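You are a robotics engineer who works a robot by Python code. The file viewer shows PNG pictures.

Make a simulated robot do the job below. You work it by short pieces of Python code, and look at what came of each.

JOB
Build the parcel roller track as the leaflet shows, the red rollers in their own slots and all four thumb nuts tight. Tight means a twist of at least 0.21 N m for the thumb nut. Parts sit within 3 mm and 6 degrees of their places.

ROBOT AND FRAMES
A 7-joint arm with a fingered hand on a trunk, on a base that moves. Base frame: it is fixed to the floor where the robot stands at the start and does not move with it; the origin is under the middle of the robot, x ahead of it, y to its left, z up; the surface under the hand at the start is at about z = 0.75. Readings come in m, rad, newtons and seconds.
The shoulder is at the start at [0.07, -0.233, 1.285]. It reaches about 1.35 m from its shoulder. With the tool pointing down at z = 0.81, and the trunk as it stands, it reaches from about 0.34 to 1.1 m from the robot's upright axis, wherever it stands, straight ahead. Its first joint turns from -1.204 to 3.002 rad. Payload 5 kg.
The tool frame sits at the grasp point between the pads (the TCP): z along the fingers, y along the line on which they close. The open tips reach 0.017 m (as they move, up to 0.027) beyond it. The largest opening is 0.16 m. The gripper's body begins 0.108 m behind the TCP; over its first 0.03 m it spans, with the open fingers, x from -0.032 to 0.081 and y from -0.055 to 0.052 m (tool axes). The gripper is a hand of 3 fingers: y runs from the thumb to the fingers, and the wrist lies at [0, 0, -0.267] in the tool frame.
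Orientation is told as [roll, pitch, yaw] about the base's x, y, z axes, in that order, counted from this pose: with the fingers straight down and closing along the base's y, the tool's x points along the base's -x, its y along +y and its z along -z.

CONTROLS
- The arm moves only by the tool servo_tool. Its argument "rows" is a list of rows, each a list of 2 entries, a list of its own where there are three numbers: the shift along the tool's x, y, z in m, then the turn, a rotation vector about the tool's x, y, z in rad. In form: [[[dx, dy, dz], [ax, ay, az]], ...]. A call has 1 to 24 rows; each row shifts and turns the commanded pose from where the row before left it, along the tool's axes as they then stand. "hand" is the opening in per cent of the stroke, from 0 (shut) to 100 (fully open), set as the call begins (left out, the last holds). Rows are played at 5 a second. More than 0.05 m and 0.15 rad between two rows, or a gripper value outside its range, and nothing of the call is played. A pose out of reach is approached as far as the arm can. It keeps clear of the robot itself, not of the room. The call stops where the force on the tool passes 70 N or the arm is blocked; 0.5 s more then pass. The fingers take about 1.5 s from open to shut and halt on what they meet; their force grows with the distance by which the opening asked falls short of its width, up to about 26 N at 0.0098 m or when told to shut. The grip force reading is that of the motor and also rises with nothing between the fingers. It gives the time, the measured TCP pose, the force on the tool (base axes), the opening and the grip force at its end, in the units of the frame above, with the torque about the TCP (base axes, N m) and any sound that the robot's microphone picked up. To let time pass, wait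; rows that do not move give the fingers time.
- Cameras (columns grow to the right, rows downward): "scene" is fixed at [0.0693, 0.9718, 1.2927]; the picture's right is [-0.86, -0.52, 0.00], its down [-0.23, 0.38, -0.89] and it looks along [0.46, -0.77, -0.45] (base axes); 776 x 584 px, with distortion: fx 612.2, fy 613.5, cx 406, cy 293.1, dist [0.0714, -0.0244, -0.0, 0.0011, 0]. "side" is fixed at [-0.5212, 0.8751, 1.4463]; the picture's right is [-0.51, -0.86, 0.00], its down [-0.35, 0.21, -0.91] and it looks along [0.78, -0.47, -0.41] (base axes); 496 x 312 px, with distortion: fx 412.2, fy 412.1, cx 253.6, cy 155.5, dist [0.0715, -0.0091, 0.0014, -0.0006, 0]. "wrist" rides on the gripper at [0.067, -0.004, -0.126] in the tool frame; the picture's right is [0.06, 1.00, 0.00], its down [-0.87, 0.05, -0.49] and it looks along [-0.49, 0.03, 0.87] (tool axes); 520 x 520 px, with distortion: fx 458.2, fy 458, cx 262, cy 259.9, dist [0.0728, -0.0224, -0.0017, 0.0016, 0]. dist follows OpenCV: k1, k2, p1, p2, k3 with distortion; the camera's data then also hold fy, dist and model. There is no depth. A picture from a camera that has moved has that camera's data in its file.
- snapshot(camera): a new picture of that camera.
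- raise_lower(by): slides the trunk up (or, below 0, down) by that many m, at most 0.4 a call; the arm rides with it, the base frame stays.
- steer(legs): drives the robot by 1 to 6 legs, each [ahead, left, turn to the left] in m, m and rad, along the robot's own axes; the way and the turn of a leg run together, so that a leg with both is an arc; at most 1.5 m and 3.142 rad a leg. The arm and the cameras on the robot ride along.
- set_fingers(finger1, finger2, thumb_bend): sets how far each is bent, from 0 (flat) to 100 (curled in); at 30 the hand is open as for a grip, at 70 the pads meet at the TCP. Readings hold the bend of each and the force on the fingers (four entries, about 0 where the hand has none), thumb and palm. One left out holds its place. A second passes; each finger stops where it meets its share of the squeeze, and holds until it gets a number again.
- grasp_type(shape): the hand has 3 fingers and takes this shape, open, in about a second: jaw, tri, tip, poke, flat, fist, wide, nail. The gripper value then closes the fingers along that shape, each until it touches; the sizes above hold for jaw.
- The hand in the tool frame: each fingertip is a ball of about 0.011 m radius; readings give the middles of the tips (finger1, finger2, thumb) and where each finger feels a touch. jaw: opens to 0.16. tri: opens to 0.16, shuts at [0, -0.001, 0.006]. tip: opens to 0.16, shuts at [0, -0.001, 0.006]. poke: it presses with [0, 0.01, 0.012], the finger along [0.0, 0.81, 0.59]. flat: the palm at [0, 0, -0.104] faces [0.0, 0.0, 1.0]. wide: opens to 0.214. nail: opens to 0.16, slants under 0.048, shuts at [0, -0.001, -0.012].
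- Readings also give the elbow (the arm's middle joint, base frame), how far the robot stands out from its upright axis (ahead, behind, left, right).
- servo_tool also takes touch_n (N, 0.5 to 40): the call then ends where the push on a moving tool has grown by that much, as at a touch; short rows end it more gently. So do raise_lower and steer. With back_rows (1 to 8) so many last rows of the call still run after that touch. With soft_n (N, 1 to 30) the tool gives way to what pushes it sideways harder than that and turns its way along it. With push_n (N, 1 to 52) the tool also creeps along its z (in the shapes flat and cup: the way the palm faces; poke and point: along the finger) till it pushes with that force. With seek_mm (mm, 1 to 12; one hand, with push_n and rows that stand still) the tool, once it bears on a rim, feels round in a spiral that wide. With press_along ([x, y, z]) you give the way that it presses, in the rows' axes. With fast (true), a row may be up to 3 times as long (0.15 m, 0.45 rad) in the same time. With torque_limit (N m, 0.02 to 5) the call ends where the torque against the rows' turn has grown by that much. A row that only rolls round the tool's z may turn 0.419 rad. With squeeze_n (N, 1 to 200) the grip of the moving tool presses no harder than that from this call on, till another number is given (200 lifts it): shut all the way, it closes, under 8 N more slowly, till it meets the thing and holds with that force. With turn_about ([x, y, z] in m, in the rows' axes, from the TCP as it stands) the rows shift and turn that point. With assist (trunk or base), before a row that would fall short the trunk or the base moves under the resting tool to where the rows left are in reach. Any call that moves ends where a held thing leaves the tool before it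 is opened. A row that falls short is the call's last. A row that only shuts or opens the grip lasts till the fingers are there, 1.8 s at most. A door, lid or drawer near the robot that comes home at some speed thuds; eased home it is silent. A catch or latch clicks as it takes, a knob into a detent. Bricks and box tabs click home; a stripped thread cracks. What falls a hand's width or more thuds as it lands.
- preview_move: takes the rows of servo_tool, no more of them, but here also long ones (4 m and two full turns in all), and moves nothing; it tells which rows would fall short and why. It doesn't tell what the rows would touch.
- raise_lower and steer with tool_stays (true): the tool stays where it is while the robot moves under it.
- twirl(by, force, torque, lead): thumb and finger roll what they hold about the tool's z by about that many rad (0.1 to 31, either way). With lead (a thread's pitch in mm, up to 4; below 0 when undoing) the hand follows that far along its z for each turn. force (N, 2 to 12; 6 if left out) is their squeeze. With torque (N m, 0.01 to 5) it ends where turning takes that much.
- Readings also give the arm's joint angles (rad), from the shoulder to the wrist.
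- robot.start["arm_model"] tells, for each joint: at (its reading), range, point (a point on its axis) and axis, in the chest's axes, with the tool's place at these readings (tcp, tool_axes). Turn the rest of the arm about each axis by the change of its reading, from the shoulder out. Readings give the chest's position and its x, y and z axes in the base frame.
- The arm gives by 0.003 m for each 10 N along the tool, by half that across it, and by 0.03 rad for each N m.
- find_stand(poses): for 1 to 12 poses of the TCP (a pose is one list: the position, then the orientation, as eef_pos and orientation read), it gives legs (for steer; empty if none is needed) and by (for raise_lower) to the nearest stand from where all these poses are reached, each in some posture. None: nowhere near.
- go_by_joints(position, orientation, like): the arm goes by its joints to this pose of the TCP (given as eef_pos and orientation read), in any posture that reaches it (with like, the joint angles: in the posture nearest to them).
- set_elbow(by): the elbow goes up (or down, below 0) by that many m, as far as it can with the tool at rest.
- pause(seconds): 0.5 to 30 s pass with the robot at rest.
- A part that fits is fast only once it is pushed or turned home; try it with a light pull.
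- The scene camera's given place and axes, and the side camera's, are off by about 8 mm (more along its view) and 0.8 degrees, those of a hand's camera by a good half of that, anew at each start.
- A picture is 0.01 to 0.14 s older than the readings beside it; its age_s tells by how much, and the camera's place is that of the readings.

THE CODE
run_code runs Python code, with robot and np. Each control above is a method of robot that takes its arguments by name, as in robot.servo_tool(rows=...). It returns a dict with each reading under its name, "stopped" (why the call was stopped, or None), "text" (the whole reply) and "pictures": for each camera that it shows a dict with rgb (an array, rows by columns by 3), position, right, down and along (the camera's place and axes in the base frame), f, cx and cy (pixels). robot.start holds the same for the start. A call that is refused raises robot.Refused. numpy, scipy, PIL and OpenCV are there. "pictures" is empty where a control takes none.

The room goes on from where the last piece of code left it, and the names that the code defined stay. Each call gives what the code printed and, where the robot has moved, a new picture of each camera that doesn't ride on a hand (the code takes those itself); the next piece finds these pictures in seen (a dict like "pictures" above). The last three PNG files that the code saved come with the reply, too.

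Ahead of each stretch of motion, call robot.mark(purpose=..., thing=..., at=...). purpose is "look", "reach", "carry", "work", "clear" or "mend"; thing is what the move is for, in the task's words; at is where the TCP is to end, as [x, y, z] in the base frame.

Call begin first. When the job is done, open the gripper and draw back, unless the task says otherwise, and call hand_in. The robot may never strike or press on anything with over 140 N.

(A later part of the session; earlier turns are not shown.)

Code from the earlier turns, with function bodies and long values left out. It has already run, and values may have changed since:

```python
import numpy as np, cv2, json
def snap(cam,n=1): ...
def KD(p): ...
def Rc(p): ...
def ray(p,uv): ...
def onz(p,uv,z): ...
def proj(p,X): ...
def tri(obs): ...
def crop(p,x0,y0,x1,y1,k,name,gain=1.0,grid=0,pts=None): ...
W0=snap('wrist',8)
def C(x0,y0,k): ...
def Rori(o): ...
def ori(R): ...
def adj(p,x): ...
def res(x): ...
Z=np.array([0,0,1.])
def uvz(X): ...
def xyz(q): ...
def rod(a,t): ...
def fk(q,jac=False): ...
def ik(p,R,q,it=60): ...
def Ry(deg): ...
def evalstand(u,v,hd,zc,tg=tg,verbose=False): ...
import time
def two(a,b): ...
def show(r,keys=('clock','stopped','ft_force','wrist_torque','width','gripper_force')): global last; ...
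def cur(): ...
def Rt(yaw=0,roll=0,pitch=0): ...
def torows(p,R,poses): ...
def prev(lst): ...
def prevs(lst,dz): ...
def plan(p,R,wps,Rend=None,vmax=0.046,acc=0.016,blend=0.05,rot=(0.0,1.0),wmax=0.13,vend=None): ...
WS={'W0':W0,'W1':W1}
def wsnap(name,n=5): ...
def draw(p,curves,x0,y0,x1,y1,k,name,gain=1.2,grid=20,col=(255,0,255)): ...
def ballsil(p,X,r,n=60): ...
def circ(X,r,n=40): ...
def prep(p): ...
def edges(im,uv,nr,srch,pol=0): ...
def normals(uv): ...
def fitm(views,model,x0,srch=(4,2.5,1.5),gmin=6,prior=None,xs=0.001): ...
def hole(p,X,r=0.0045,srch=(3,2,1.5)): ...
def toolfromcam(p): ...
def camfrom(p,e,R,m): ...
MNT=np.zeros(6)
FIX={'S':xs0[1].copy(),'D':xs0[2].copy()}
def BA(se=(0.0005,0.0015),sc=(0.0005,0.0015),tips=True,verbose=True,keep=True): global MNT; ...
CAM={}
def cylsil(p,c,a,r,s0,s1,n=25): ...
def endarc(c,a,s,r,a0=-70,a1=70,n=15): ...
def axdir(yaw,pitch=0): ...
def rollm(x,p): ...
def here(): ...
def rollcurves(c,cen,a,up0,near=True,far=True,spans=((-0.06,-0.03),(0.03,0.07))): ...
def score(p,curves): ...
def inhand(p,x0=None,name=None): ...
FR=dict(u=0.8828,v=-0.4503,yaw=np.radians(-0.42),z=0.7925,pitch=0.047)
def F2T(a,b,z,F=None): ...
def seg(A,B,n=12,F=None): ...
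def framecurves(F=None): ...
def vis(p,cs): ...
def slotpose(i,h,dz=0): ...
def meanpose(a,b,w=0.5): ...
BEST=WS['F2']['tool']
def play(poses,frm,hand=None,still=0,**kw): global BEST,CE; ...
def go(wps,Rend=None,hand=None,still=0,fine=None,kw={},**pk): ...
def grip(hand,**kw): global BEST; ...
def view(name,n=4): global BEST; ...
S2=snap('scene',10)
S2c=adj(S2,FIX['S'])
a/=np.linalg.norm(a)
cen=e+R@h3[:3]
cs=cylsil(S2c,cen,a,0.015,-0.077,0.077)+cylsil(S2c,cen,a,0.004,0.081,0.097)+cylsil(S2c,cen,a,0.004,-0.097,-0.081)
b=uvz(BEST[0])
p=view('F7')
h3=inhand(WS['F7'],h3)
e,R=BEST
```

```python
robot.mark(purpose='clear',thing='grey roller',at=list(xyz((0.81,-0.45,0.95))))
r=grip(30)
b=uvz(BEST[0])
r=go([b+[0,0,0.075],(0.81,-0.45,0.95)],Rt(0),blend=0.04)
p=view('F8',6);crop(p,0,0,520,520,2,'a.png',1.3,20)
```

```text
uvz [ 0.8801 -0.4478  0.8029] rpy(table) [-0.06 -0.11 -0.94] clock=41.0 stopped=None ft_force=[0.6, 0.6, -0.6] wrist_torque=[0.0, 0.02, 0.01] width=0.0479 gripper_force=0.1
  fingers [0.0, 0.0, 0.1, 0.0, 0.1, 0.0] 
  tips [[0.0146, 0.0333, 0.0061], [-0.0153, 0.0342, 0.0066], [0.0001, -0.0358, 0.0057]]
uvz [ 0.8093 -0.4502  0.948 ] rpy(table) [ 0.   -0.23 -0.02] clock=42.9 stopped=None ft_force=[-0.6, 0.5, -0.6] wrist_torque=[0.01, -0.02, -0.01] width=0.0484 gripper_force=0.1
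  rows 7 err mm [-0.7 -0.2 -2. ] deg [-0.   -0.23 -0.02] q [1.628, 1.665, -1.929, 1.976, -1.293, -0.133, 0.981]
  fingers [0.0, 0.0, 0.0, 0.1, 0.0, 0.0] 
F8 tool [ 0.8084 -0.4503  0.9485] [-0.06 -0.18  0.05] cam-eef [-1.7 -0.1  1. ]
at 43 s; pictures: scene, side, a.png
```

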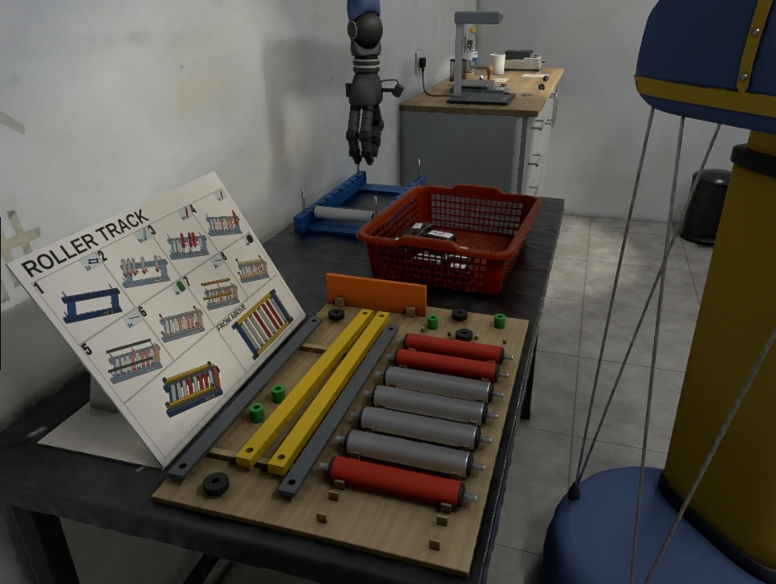

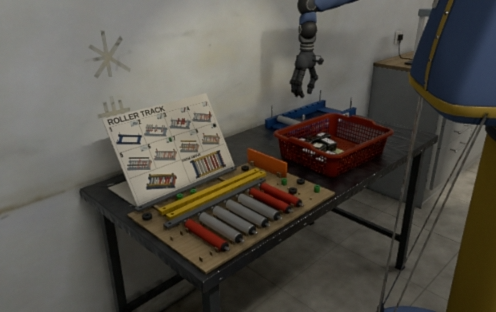

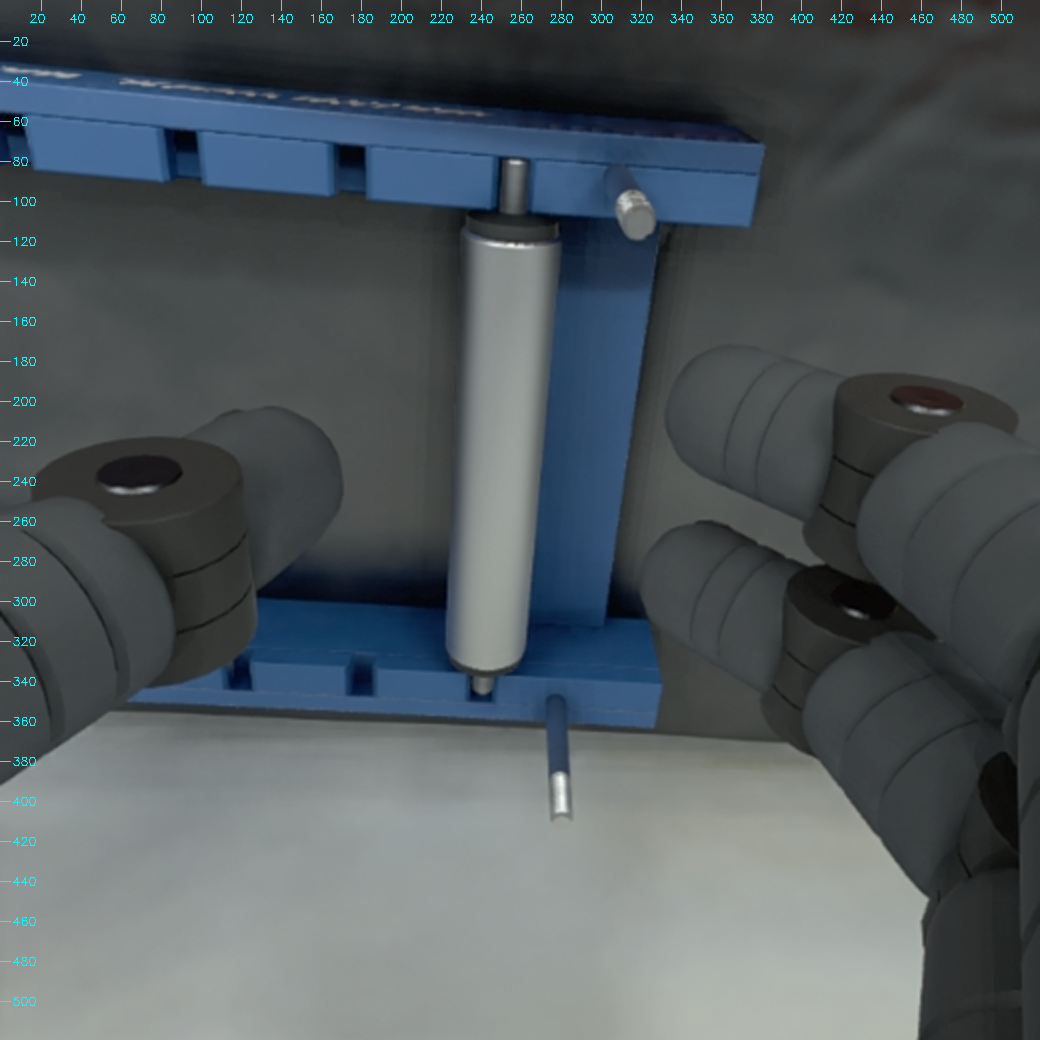

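```python
crop(p,210,50,390,140,8,'a.png',1.3,10)
crop(p,160,300,340,420,8,'b.png',1.3,10)
def m(x,p): return rollcurves(p,xyz(x[:3]),axdir(x[3]*10),Z,spans=((-0.07,0.07),))
x,e,fr=fitm(p,m,[0.88,-0.4503,0.79,-0.0007],(4,3,2,1.5),gmin=4);print(x,e,fr)
draw(p,[proj(p,c) for c in m(x,p)],200,60,340,380,4,'c.png')
```

```text
[ 0.8794 -0.4511  0.7886 -0.0011] 0.1938838100014686 1.0
at 43 s; pictures: a.png, b.png, c.png
```

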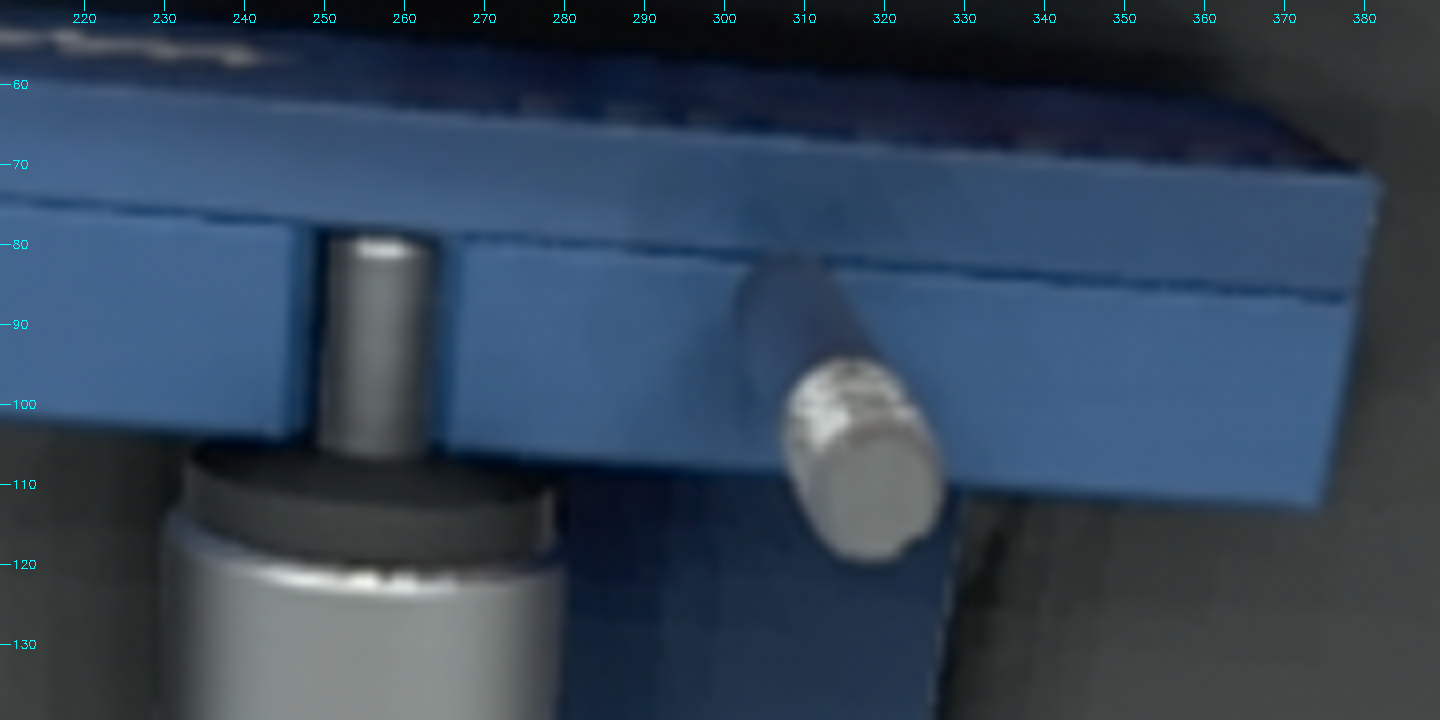

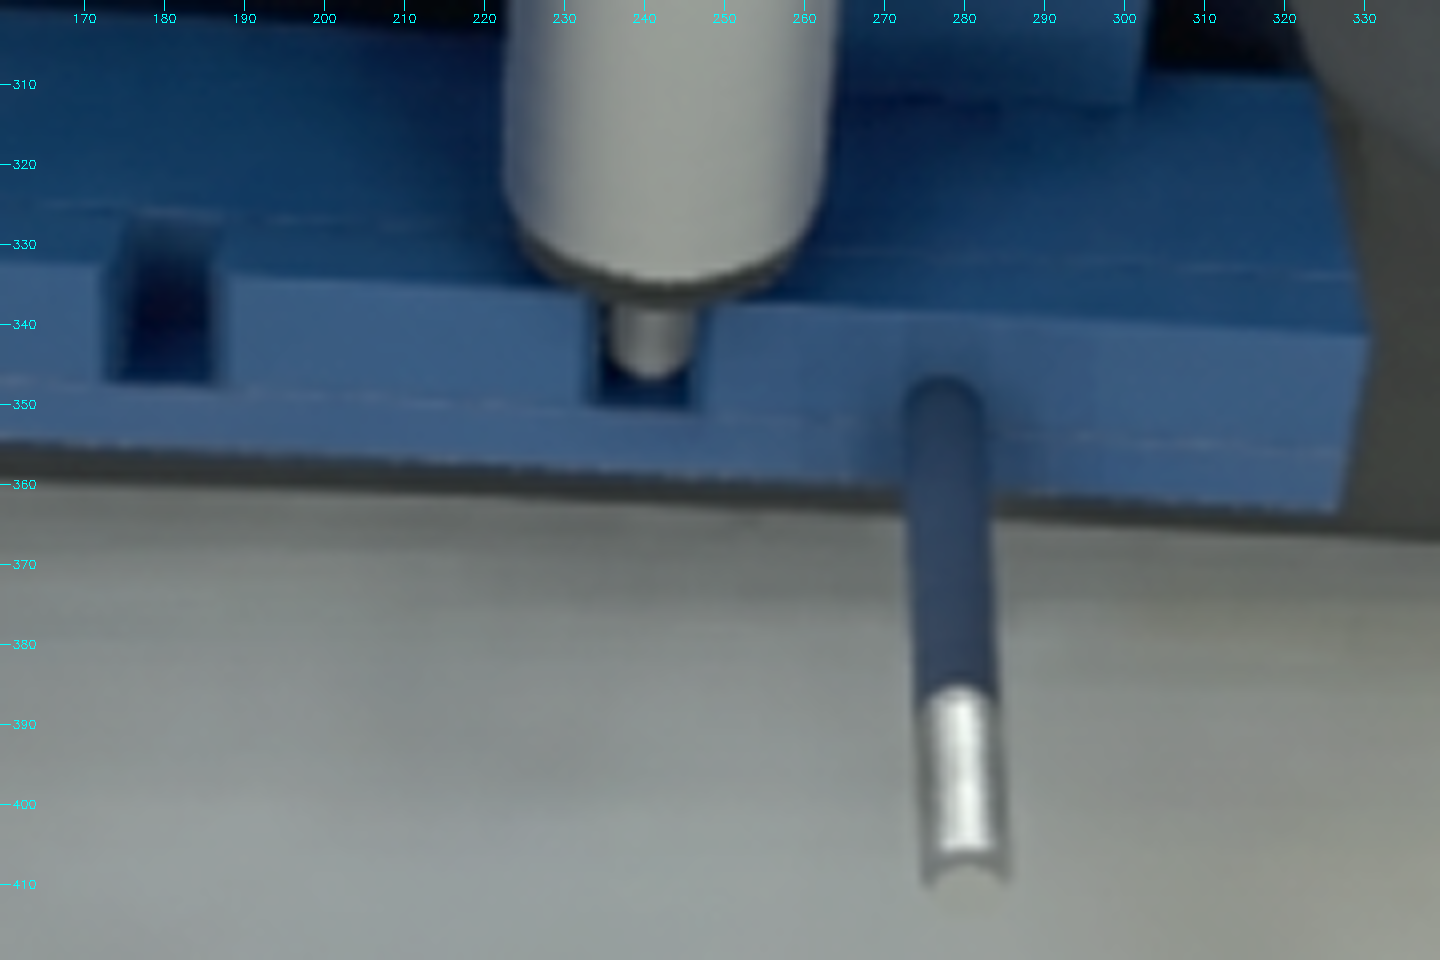

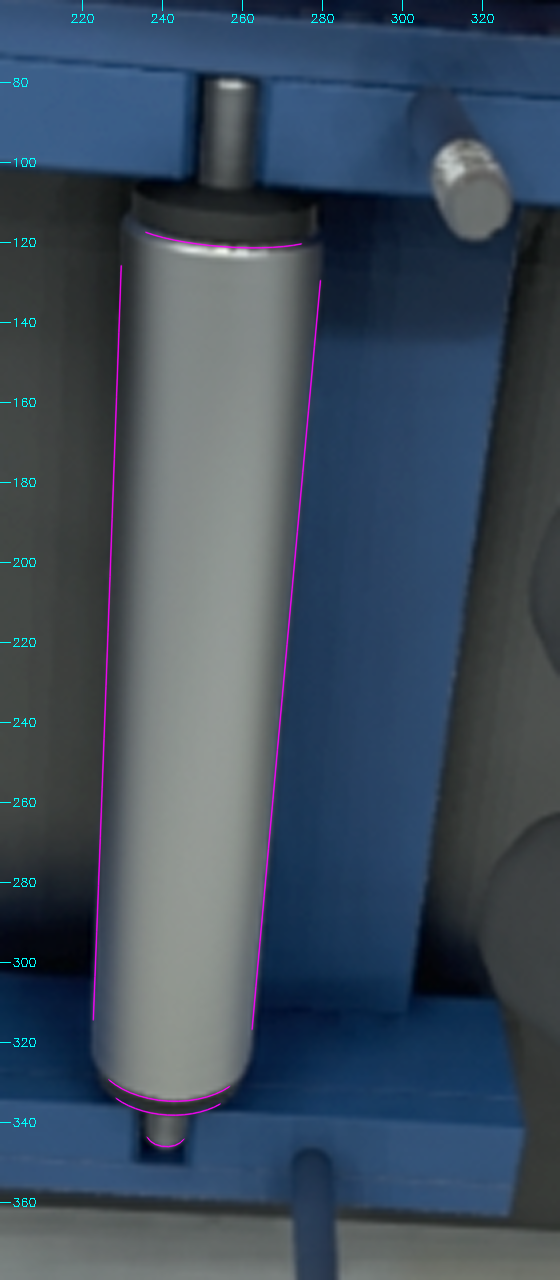

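```python
FR.update(u=0.8815,v=-0.4508,z=0.7945,wi=0.085,wo=0.107,wb=0.099,e=0.0693,sw=0.0063)
def framecurves(F=None,fit=False):
    F=F or FR;o=[]
    for sg in(-1,1):
        o+=[seg((sg*F['wo'],F['e'],0),(sg*F['wo'],-0.41,0),120,F),seg((sg*(F['wi']+.002),F['e'],0),(sg*(F['wo']-.002),F['e'],0),8,F)]
        o+=[seg((sg*F['wi'],F['e']-.002,0),(sg*F['wi'],0.02,0),12,F)]
        for i in range(8):
            b=-i*F['pitch']
            o+=[seg((sg*F['wi'],b-0.009,0),(sg*F['wi'],b-0.038,0),8,F)]
            o+=[seg((sg*(F['wi']+.002),b+d,0),(sg*(F['wb']-.002),b+d,0),6,F) for d in((-0.0045,0.0045) if fit else (-F['sw'],F['sw']))]+[seg((sg*F['wb'],b-0.003,0),(sg*F['wb'],b+0.003,0),5,F)]
    return o
a_,b_=C(210,50,8),C(160,300,8)
for nm,uv in {'nearEnd outer':a_(1380,178),'nearEnd inner':a_(1322,510),'n1 back L':a_(287,225),'n1 back R':a_(467,236),'n1 front L':a_(285,438),'n1 front R':a_(455,450),'near stud base':a_(790,305),
  'f1 back L':b_(583,405),'f1 back R':b_(706,411),'f2 back L':b_(103,381),'f2 back R':b_(228,386),'f2 front L':b_(100,267),'f2 front R':b_(231,274),'farEnd inner':b_(1370,335),'farEnd outer':b_(1337,513),'far stud base':b_(945,410)}.items():
    print(nm,uvz(onz(p,uv,0.7945)))
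for z in (0.853,0.855,0.857): print(z,'stud tops',uvz(onz(p,a_(877,497),z)),uvz(onz(p,b_(967,888),z)))
print('foot',uvz(onz(p,b_(1250,73),0.75)),'wall',uvz(onz(p,b_(700,507),0.75)))
for vn in ('F1','F7'):
    q=CAM[vn];draw(q,vis(q,framecurves()),0,0,520,520,2,vn+'.png',1.4)
draw(p,vis(p,framecurves()),0,0,520,520,2,'a.png',1.4)
```

```text
nearEnd outer [ 0.7742 -0.3819  0.7945]
nearEnd inner [ 0.7961 -0.3816  0.7945]
n1 back L [ 0.7813 -0.4571  0.7945]
n1 back R [ 0.7812 -0.4445  0.7945]
n1 front L [ 0.7954 -0.4566  0.7945]
n1 front R [ 0.7954 -0.4444  0.7945]
near stud base [ 0.7844 -0.4215  0.7945]
f1 back L [ 0.9789 -0.4585  0.7945]
f1 back R [ 0.979  -0.4466  0.7945]
f2 back L [ 0.9785 -0.5046  0.7945]
f2 back R [ 0.9784 -0.4927  0.7945]
f2 front L [ 0.9646 -0.5045  0.7945]
f2 front R [ 0.9648 -0.4922  0.7945]
farEnd inner [ 0.9657 -0.3837  0.7945]
farEnd outer [ 0.9881 -0.3839  0.7945]
far stud base [ 0.9775 -0.4235  0.7945]
0.853 stud tops [ 0.7851 -0.4218  0.853 ] [ 0.978  -0.4237  0.853 ]
0.855 stud tops [ 0.7847 -0.422   0.855 ] [ 0.9758 -0.4239  0.855 ]
0.857 stud tops [ 0.7843 -0.4223  0.857 ] [ 0.9736 -0.4242  0.857 ]
foot [ 0.9674 -0.3902  0.75  ] wall [ 1.0316 -0.4458  0.75  ]
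at 43 s; pictures: F1.png, F7.png, a.png
```

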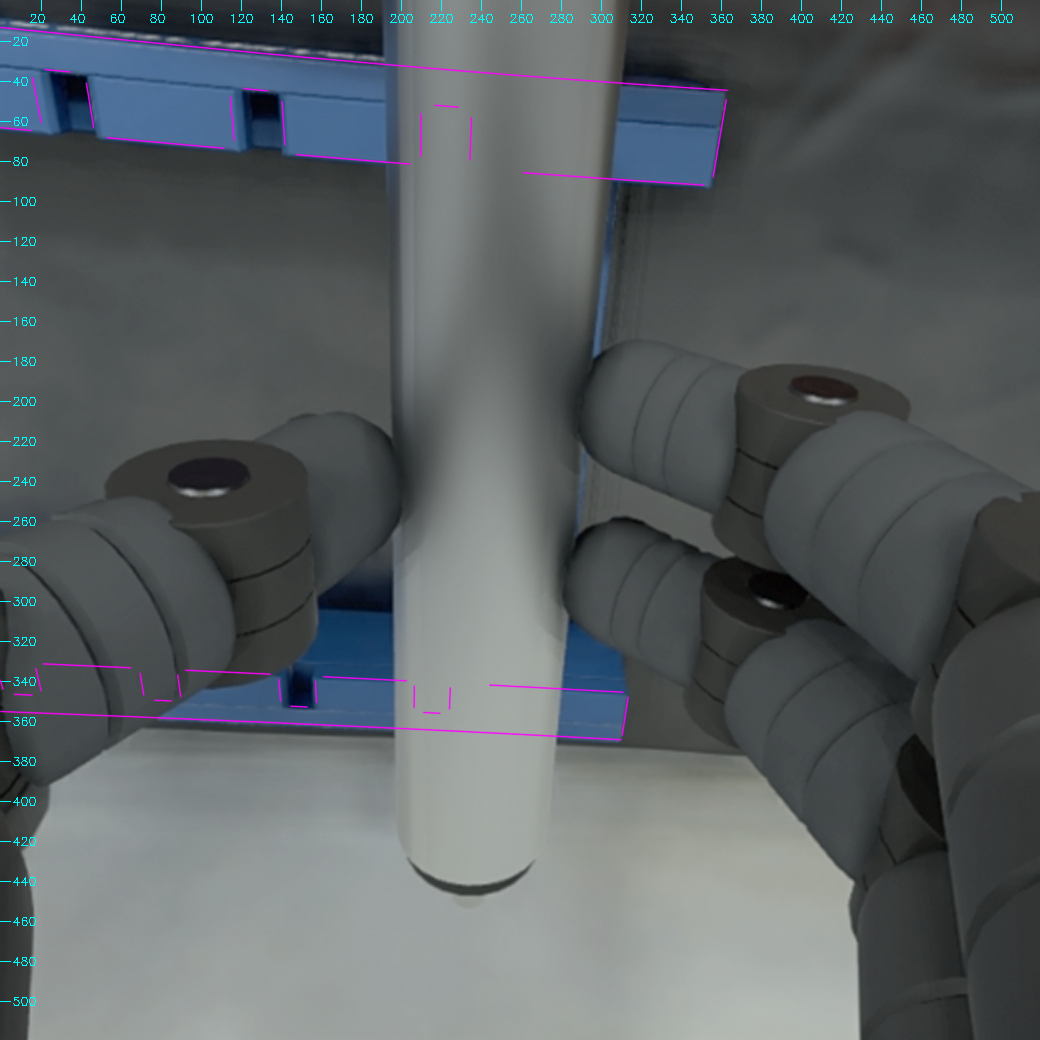

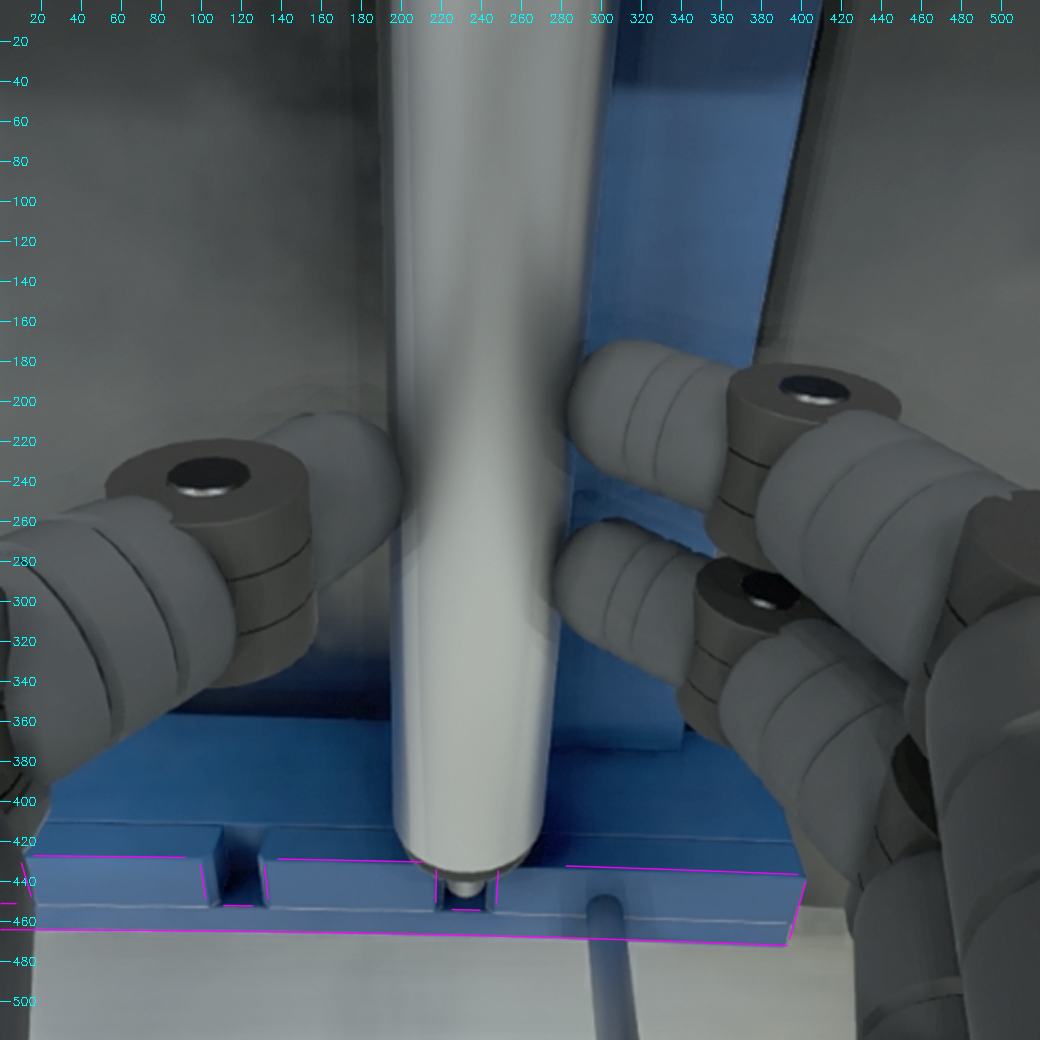

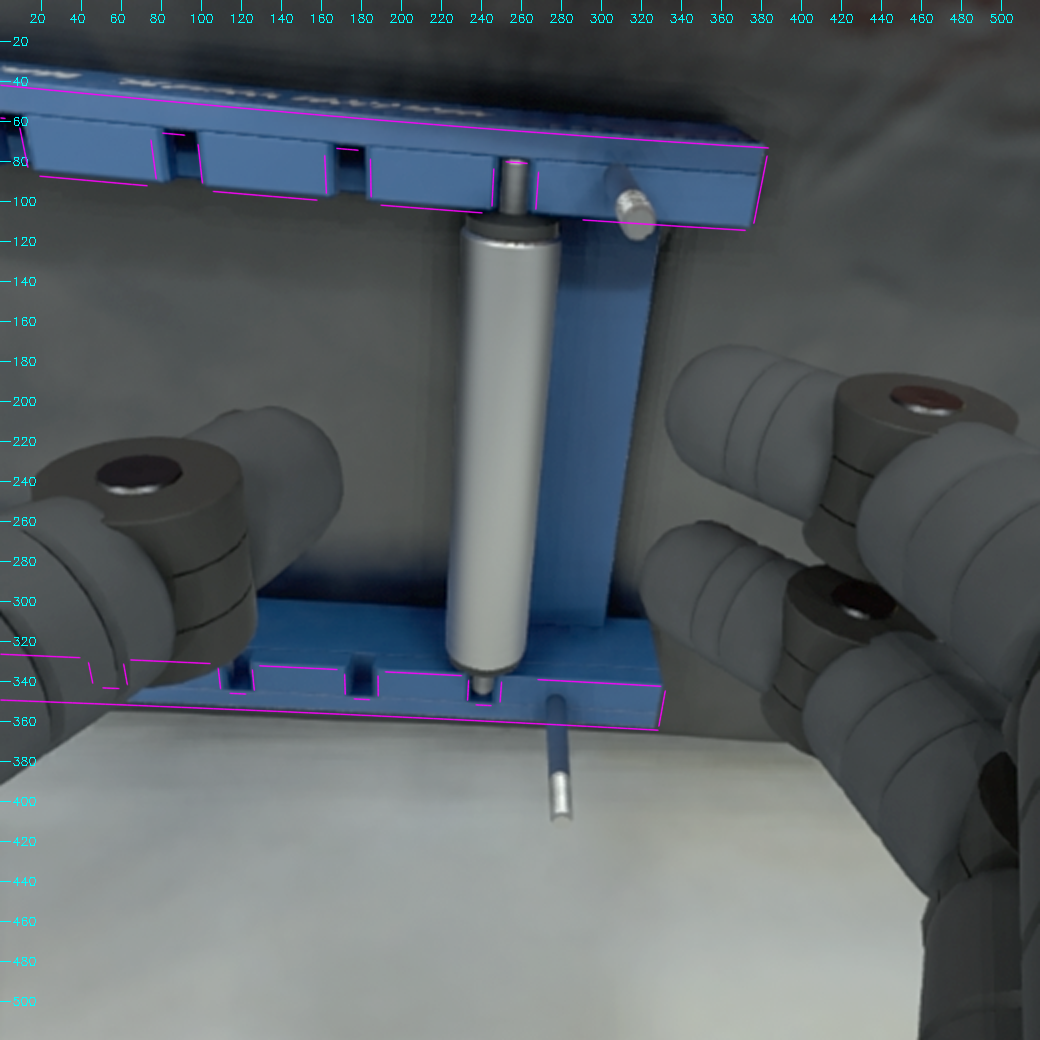

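```python
FR.update(u=0.8812,v=-0.4508,yaw=np.radians(-0.48),pitch=0.046)
RV={i:0.4477-0.052*(i-1) for i in range(1,9)}
def rolltray(p,i,name=None):
    def m(x,p): return rollcurves(p,xyz([x[0],x[1],0.7735]),axdir(x[2]*10),Z,near=False,spans=((-0.065,-0.02),(0.0,0.07)))
    x0=np.array([0.479,RV[i],0])
    cand=sorted([(-score(p,m(x0+[a,b,0],p)),a,b) for a in np.arange(-3,3.1,1)*1e-3 for b in np.arange(-3,3.1,0.5)*1e-3])[:4]
    x,e,fr=max([fitm(p,m,x0+[a,b,0],(3,2,1.5),gmin=3) for _,a,b in cand],key=lambda s:score(p,m(s[0],p)))
    print('roller',i,'u,v',x[:2],'yaw',np.degrees(x[2]*10).round(2),'fit',round(e,2),round(fr,2))
    if name: draw(p,[proj(p,c) for c in m(x,p)],0,0,520,520,1.5,name)
    return x
def toroller(i,col,via):
    robot.mark(purpose='reach',thing=col+' roller',at=list(xyz((0.479,RV[i],0.781))))
    r=go(via+[(0.479,RV[i]+0.0005,0.89),(0.479,RV[i]+0.0005,0.81)],Rt(0),hand=19.5,blend=[0.1]*len(via)+[0.06])
    p=view(f'R{i}a');return rolltray(p,i,'a.png')
x=toroller(6,'grey',[(0.6,-0.1,0.93)])
```

```text
uvz [0.4781 0.1866 0.8067] rpy(table) [-0.   -0.11 -0.02] clock=47.9 stopped=None ft_force=[-0.3, 0.0, 1.3] wrist_torque=[0.01, 0.02, -0.01] width=0.0318 gripper_force=0.0
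  rows 20 err mm [-0.9 -1.6 -3.3] deg [-0.   -0.11 -0.02] q [1.384, 0.337, -1.962, 1.852, -1.183, -0.298, 2.18]
  fingers [0.0, 0.0, 0.1, 0.1, 0.0, 0.0] 
R6a tool [0.4782 0.1866 0.8067] [-0.   -0.13  0.07] cam-eef [ 0.2  0.1 -0. ]
roller 6 u,v [0.4792 0.1873] yaw -0.12 fit 0.29 1.0
at 48 s; pictures: scene, side, a.png
```

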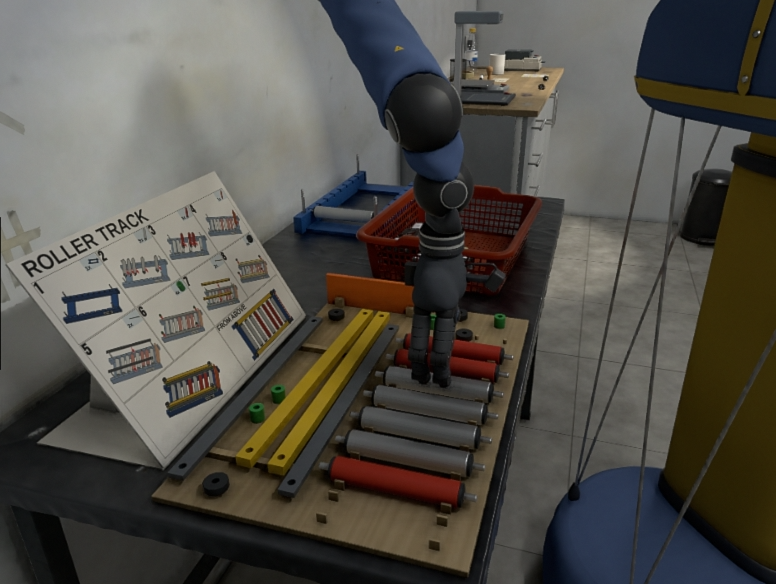

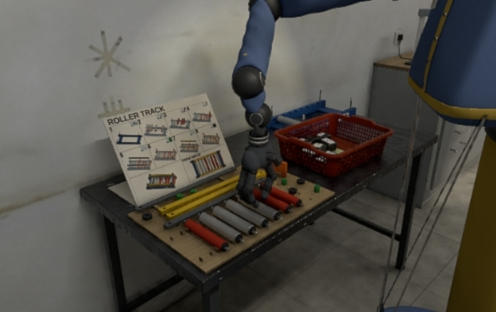

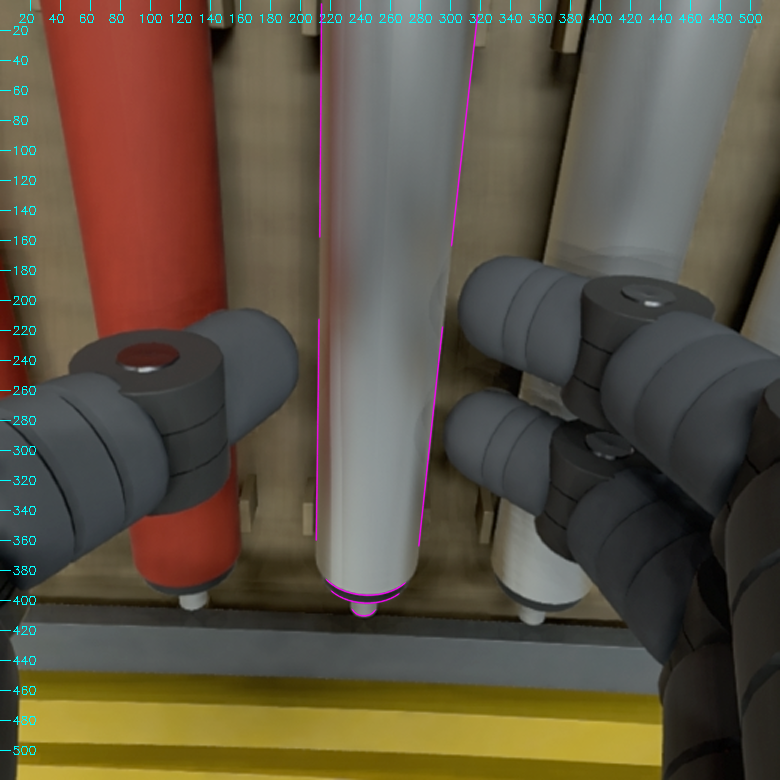

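```python
def inhand2(p,x0,name=None,sx=0.0007):
    """as inhand, with the known grip place as a prior"""
    c=camfrom(p,np.zeros(3),np.eye(3),MNT);c['fl']=prep(p)
    def m(x,c):
        a=np.array([-1,x[3]*10,x[4]*10]);a/=np.linalg.norm(a);return rollcurves(c,x[:3],a,np.array([0,0,-1.]),near=False)
    x0=np.array(x0,float)
    cand=sorted([(-score(c,m(x0+[0,dy,dz,0,dp],c)),dy,dz,dp) for dp in (-.002,0,.002) for dy in np.arange(-3,3.1,0.5)*1e-3 for dz in (-.002,-.001,0,.001,.002,.004)])[:5]
    sol=[fitm(c,m,x0+[0,dy,dz,0,dp],(3,2,1.5),gmin=3,prior=[sx*0.2,1,1,1,1]) for _,dy,dz,dp in cand]
    x,e,fr=max(sol,key=lambda s:score(c,m(s[0],c)))
    print('in hand: centre mm',np.round(x[:3]*1000,1),'yaw/pitch deg',np.round(np.degrees(x[3:]*10),2),'fit',round(e,2),round(fr,2))
    if name: draw(c,[proj(c,k) for k in m(x,c)],0,0,520,520,1.5,name)
    return x
def takeroller(i,x,zg=0.7815,dv=0.001,sq=12):
    r=go([(x[0],x[1]+dv,zg)],Rt(0),acc=0.007)
    r=grip(0,squeeze_n=sq)
    p=view(f'R{i}b');e,R=BEST;h=np.r_[R.T@(xyz((x[0],x[1],0.7735))-e),0,0];print('expected',h[:3]*1000)
    return inhand2(WS[f'R{i}b'],h,'a.png')
h=takeroller(6,x)
```

```text
uvz [0.4791 0.1877 0.7873] rpy(table) [ 0.69 -0.11  0.1 ] clock=49.2 stopped=None ft_force=[0.1, -6.4, 15.4] wrist_torque=[0.45, 0.1, 0.04] width=0.0301 gripper_force=0.0
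  rows 4 err mm [-0.  -0.6  5.8] deg [ 0.69 -0.11  0.1 ] q [1.365, 0.335, -1.979, 1.824, -1.145, -0.316, 2.149]
  fingers [7.3, 7.3, 0.0, 0.0, 1.8, 0.0] 
uvz [0.4789 0.1874 0.7859] rpy(table) [ 0.8  -0.11  0.27] clock=49.9 stopped=None ft_force=[0.4, -5.1, 11.9] wrist_torque=[0.43, 0.11, 0.03] width=0.0256 gripper_force=12.3
  fingers [9.0, 8.8, 0.1, 0.1, 8.7, 0.0] 
  tips [[0.0156, 0.0198, 0.0046], [-0.015, 0.0198, 0.0047], [0.0003, -0.0252, 0.0048]]
R6b tool [0.4792 0.1879 0.786 ] [ 0.78 -0.11  0.22] cam-eef [0.4 1.1 0.2]
expected [ 0.0049 -0.8017 12.4854]
in hand: centre mm [ 1.9 -2.6 11.7] yaw/pitch deg [-0.28 -0.4 ] fit 0.13 1.0
at 50 s; pictures: scene, side, a.png
```

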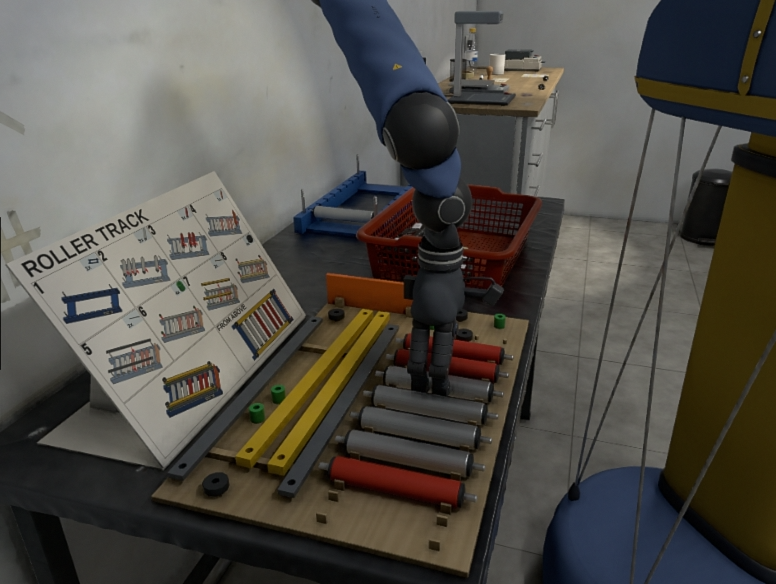

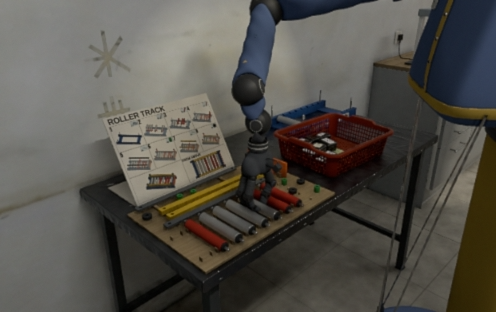

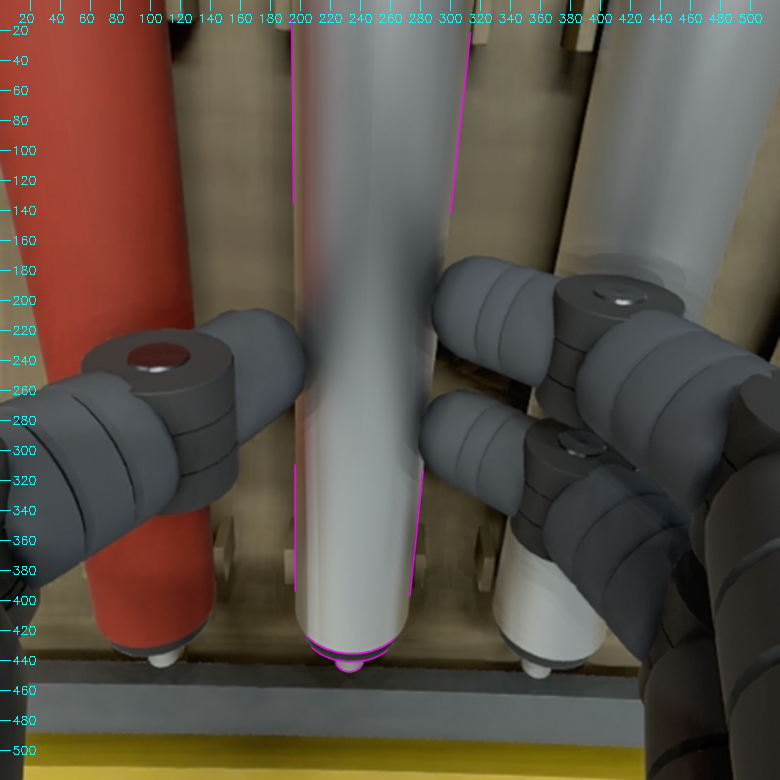

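```python
for vn in ('W2','R6a','R6b'):
    q=CAM[vn]
    for i in ((2,3) if vn=='W2' else (5,6,7)):
        def m(x,p): return rollcurves(p,xyz([x[0],x[1],0.7735]),axdir(x[2]*10),Z,near=False,spans=((-0.06,-0.025),) if vn!='W2' else ((-0.06,0.02),))
        x_,e,fr=fitm(q,m,[0.479,RV[i],0],(5,3,2,1.5),gmin=3);print(vn,i,x_[:2],np.degrees(x_[2]*10).round(2),round(e,2),round(fr,2))
print({k:v for k,v in last.items() if k not in('pictures','text')})
S2=snap('scene',6);crop(S2,380,290,500,420,8,'a.png',1.6,10)
D2=snap('side',6);crop(D2,220,150,310,230,10,'b.png',1.6,10)
```

```text
W2 2 [0.4791 0.3955] -0.09 0.22 1.0
W2 3 [0.4786 0.3435] -0.21 0.14 0.63
R6a 5 [0.4794 0.2396] 0.0 0.15 1.0
R6a 6 [0.4792 0.1873] -0.19 0.29 1.0
R6a 7 [0.4788 0.1352] -0.16 0.22 1.0
R6b 5 [0.479  0.2388] 0.18 0.23 0.97
R6b 6 [0.4789 0.1871] -1.29 0.25 0.82
R6b 7 [0.4785 0.1342] -0.15 0.27 0.84
{'stopped': None, 'clock': 49.9, 'eef_pos': [0.4173, 0.3006, 0.7859], 'orientation': [0.014, -0.002, 0.256], 'ft_force': [0.4, -5.1, 11.9], 'mean force': [0.06, -4.75, 13.2], 'wrist_torque': [0.43, 0.11, 0.03], 'width': 0.0256, 'gripper_force': 12.3, 'shape': 'jaw', 'bend': [65.0, 65.0, 63.0], 'finger forces': [9.0, 8.8, 0.1, 0.1, 8.7, 0.0], 'fingertips': [[0.0156, 0.0198, 0.0046], [-0.015, 0.0198, 0.0047], [0.0003, -0.0252, 0.0048]], 'touch': [[0.0149, 0.0226, 0.0053], [-0.0154, 0.0203, 0.006], [-0.0001, -0.0156, 0.007]], 'joint angles': [1.365, 0.335, -1.979, 1.824, -1.143, -0.318, 2.147], 'elbow': [0.7285, 0.0641, 1.3225], "joints allow a turn about the tool's z of": [0.873, -5.411], 'trunk travel left (down, up)': [-0.838, 0.102], 'robot x, y, heading': [0.0685, -0.1865, 0.941], 'stands out': [0.693, 0.28, 0.28, 0.475], 'chest position': [0.0731, -0.1848, 1.446], 'chest axes': [[0.5894, 0.8078, -0.0038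], [-0.8078, 0.5895, 0.0027], [0.0044, 0.0015, 1.0]]}
at 50 s; pictures: a.png, b.png
```

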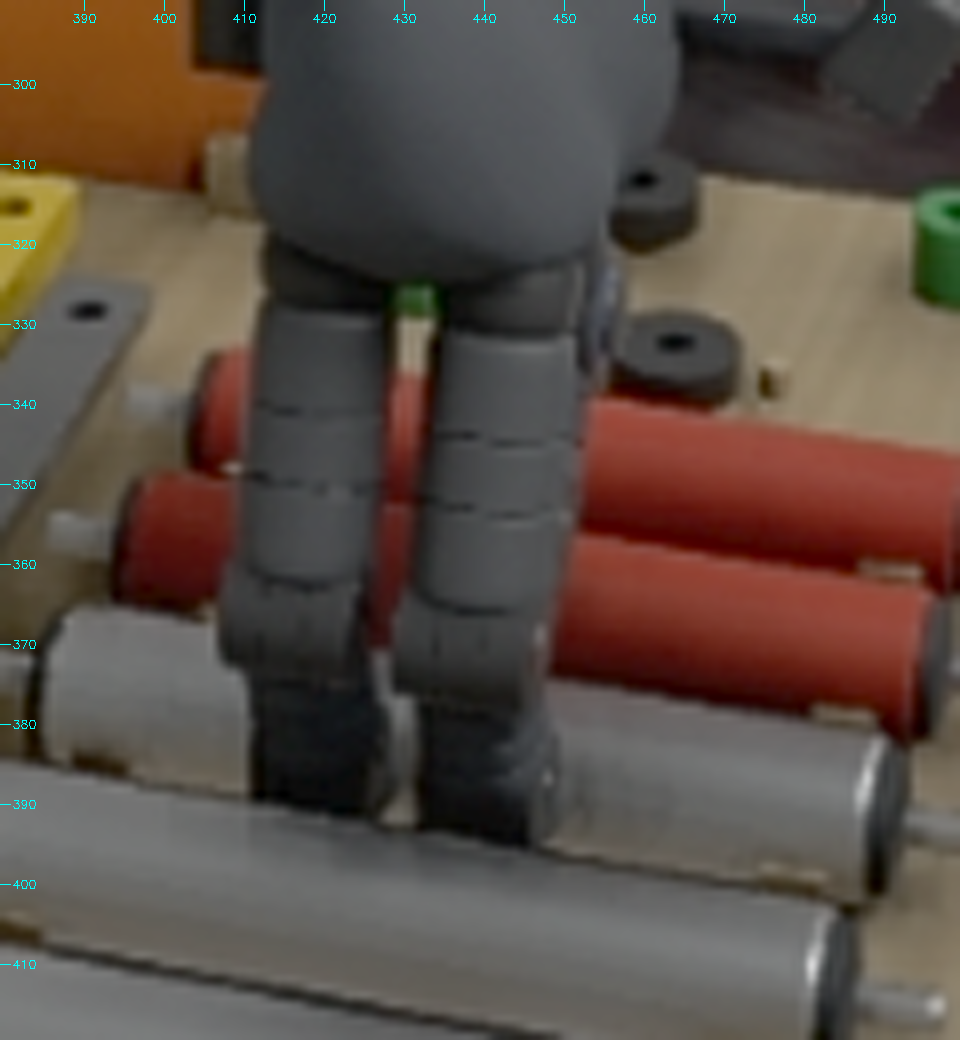

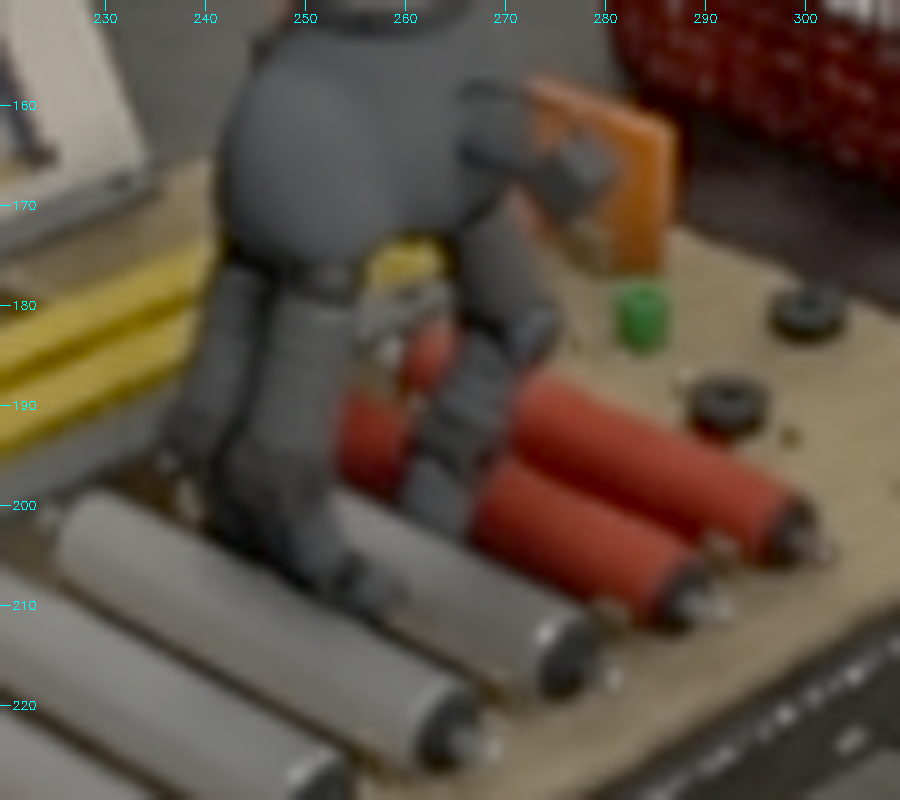

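```python
c0=camfrom(W0,np.zeros(3),np.eye(3),MNT)
def onx(uv,x):
    d=ray(c0,uv)[0];o=c0['position'];return o+d*(x-o[0])/d[0]
for nm,f1,f2,th in (('held .0256',(411.5,195),(388,295),(102.5,237)),('open .031',(430.5,196),(404,296),(100,237)),('open .0395',(448.5,198),(420,298),(84,237.5)),('open .048',(462.5,199.5),(431,299),(69.5,236.5))):
    print(nm)
    for hw in (0.011,0.013): print('  ',hw,onx(f1,0.015+hw),onx(f2,-0.015+hw),onx(th,hw+0.001))
crop(WS['R6b'],0,140,520,440,3,'a.png',1.4,20)
```

```text
held .0256
   0.011 [ 0.026   0.0394 -0.0121] [-0.004   0.0395 -0.0124] [ 0.012  -0.0376 -0.0166]
   0.013 [ 0.028   0.0374 -0.0175] [-0.002   0.0383 -0.0155] [ 0.014  -0.0362 -0.0205]
open .031
   0.011 [ 0.026   0.0442 -0.0122] [-0.004   0.0439 -0.0125] [ 0.012  -0.0382 -0.0167]
   0.013 [ 0.028   0.0419 -0.0175] [-0.002   0.0427 -0.0156] [ 0.014  -0.0368 -0.0205]
open .0395
   0.011 [ 0.026   0.0484 -0.013 ] [-0.004   0.0483 -0.0131] [ 0.012  -0.0418 -0.0175]
   0.013 [ 0.028   0.0459 -0.0183] [-0.002   0.0469 -0.0162] [ 0.014  -0.0403 -0.0213]
open .048
   0.011 [ 0.026   0.0516 -0.0136] [-0.004   0.0513 -0.0133] [ 0.012  -0.0454 -0.0173]
   0.013 [ 0.028   0.049  -0.0189] [-0.002   0.0498 -0.0164] [ 0.014  -0.0438 -0.0211]
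at 50 s; pictures: a.png
```

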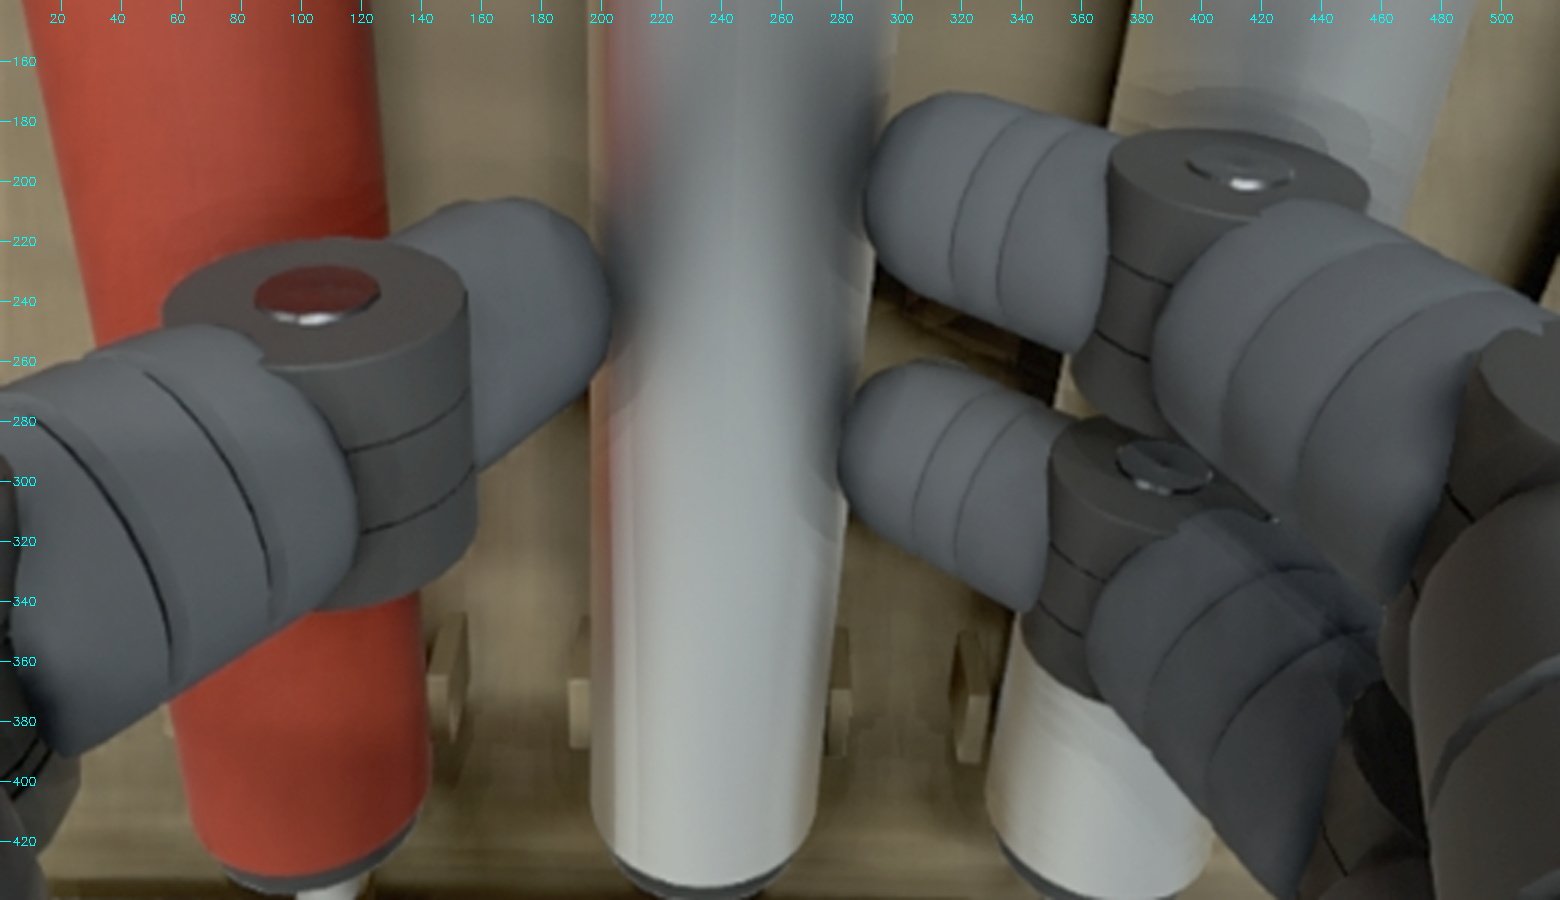

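```python
robot.mark(purpose='carry',thing='grey roller',at=list(xyz((0.881,-0.497,0.80))))
CE=(BEST[0]-0.004*Z,Rt(0))
b=uvz(BEST[0])
r=play(plan(*CE,[xyz((0.479,0.188,0.800))],Rt(0),acc=0.006),CE,hand=0,squeeze_n=17)
p=view('R6c');h=inhand2(WS['R6c'],[0,-0.0015,0.0125,0,0],'a.png',sx=0.0002);print(last['fingertips'],last['touch'])
time.sleep(1.5);p=view('R6d');h=inhand2(WS['R6d'],np.r_[0,h[1:]],sx=0.0002)
```

```text
uvz [0.4786 0.1883 0.7987] rpy(table) [-0.11 -0.17  0.15] clock=51.0 stopped=None ft_force=[0.3, 0.0, -2.0] wrist_torque=[-0.05, 0.01, 0.0] width=0.025 gripper_force=16.8
  rows 4 err mm [-0.4  0.3 -1.3] deg [-0.11 -0.17  0.15] q [1.377, 0.333, -1.969, 1.838, -1.171, -0.302, 2.169]
  fingers [6.9, 6.8, 0.1, 0.1, 13.6, 0.0] 
R6c tool [0.4782 0.1883 0.7986] [-0.02 -0.14  0.13] cam-eef [-0.7  0.1 -0.3]
in hand: centre mm [ 0.  -1.1 12.6] yaw/pitch deg [-0.23  0.22] fit 0.22 0.98
[[0.0152, 0.021, 0.0064], [-0.0156, 0.0212, 0.0061], [-0.0008, -0.0242, 0.0041]] [[0.0157, 0.0132, 0.0072], [-0.0146, 0.0129, 0.0073], [-0.0002, -0.0152, 0.0055]]
R6d tool [0.4782 0.1883 0.7986] [-0.02 -0.14  0.13] cam-eef [-0.7  0.1 -0.3]
in hand: centre mm [ 1.9 -1.1 12. ] yaw/pitch deg [-0.25 -0.57] fit 0.1 0.97
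at 51 s; pictures: scene, side, a.png
```

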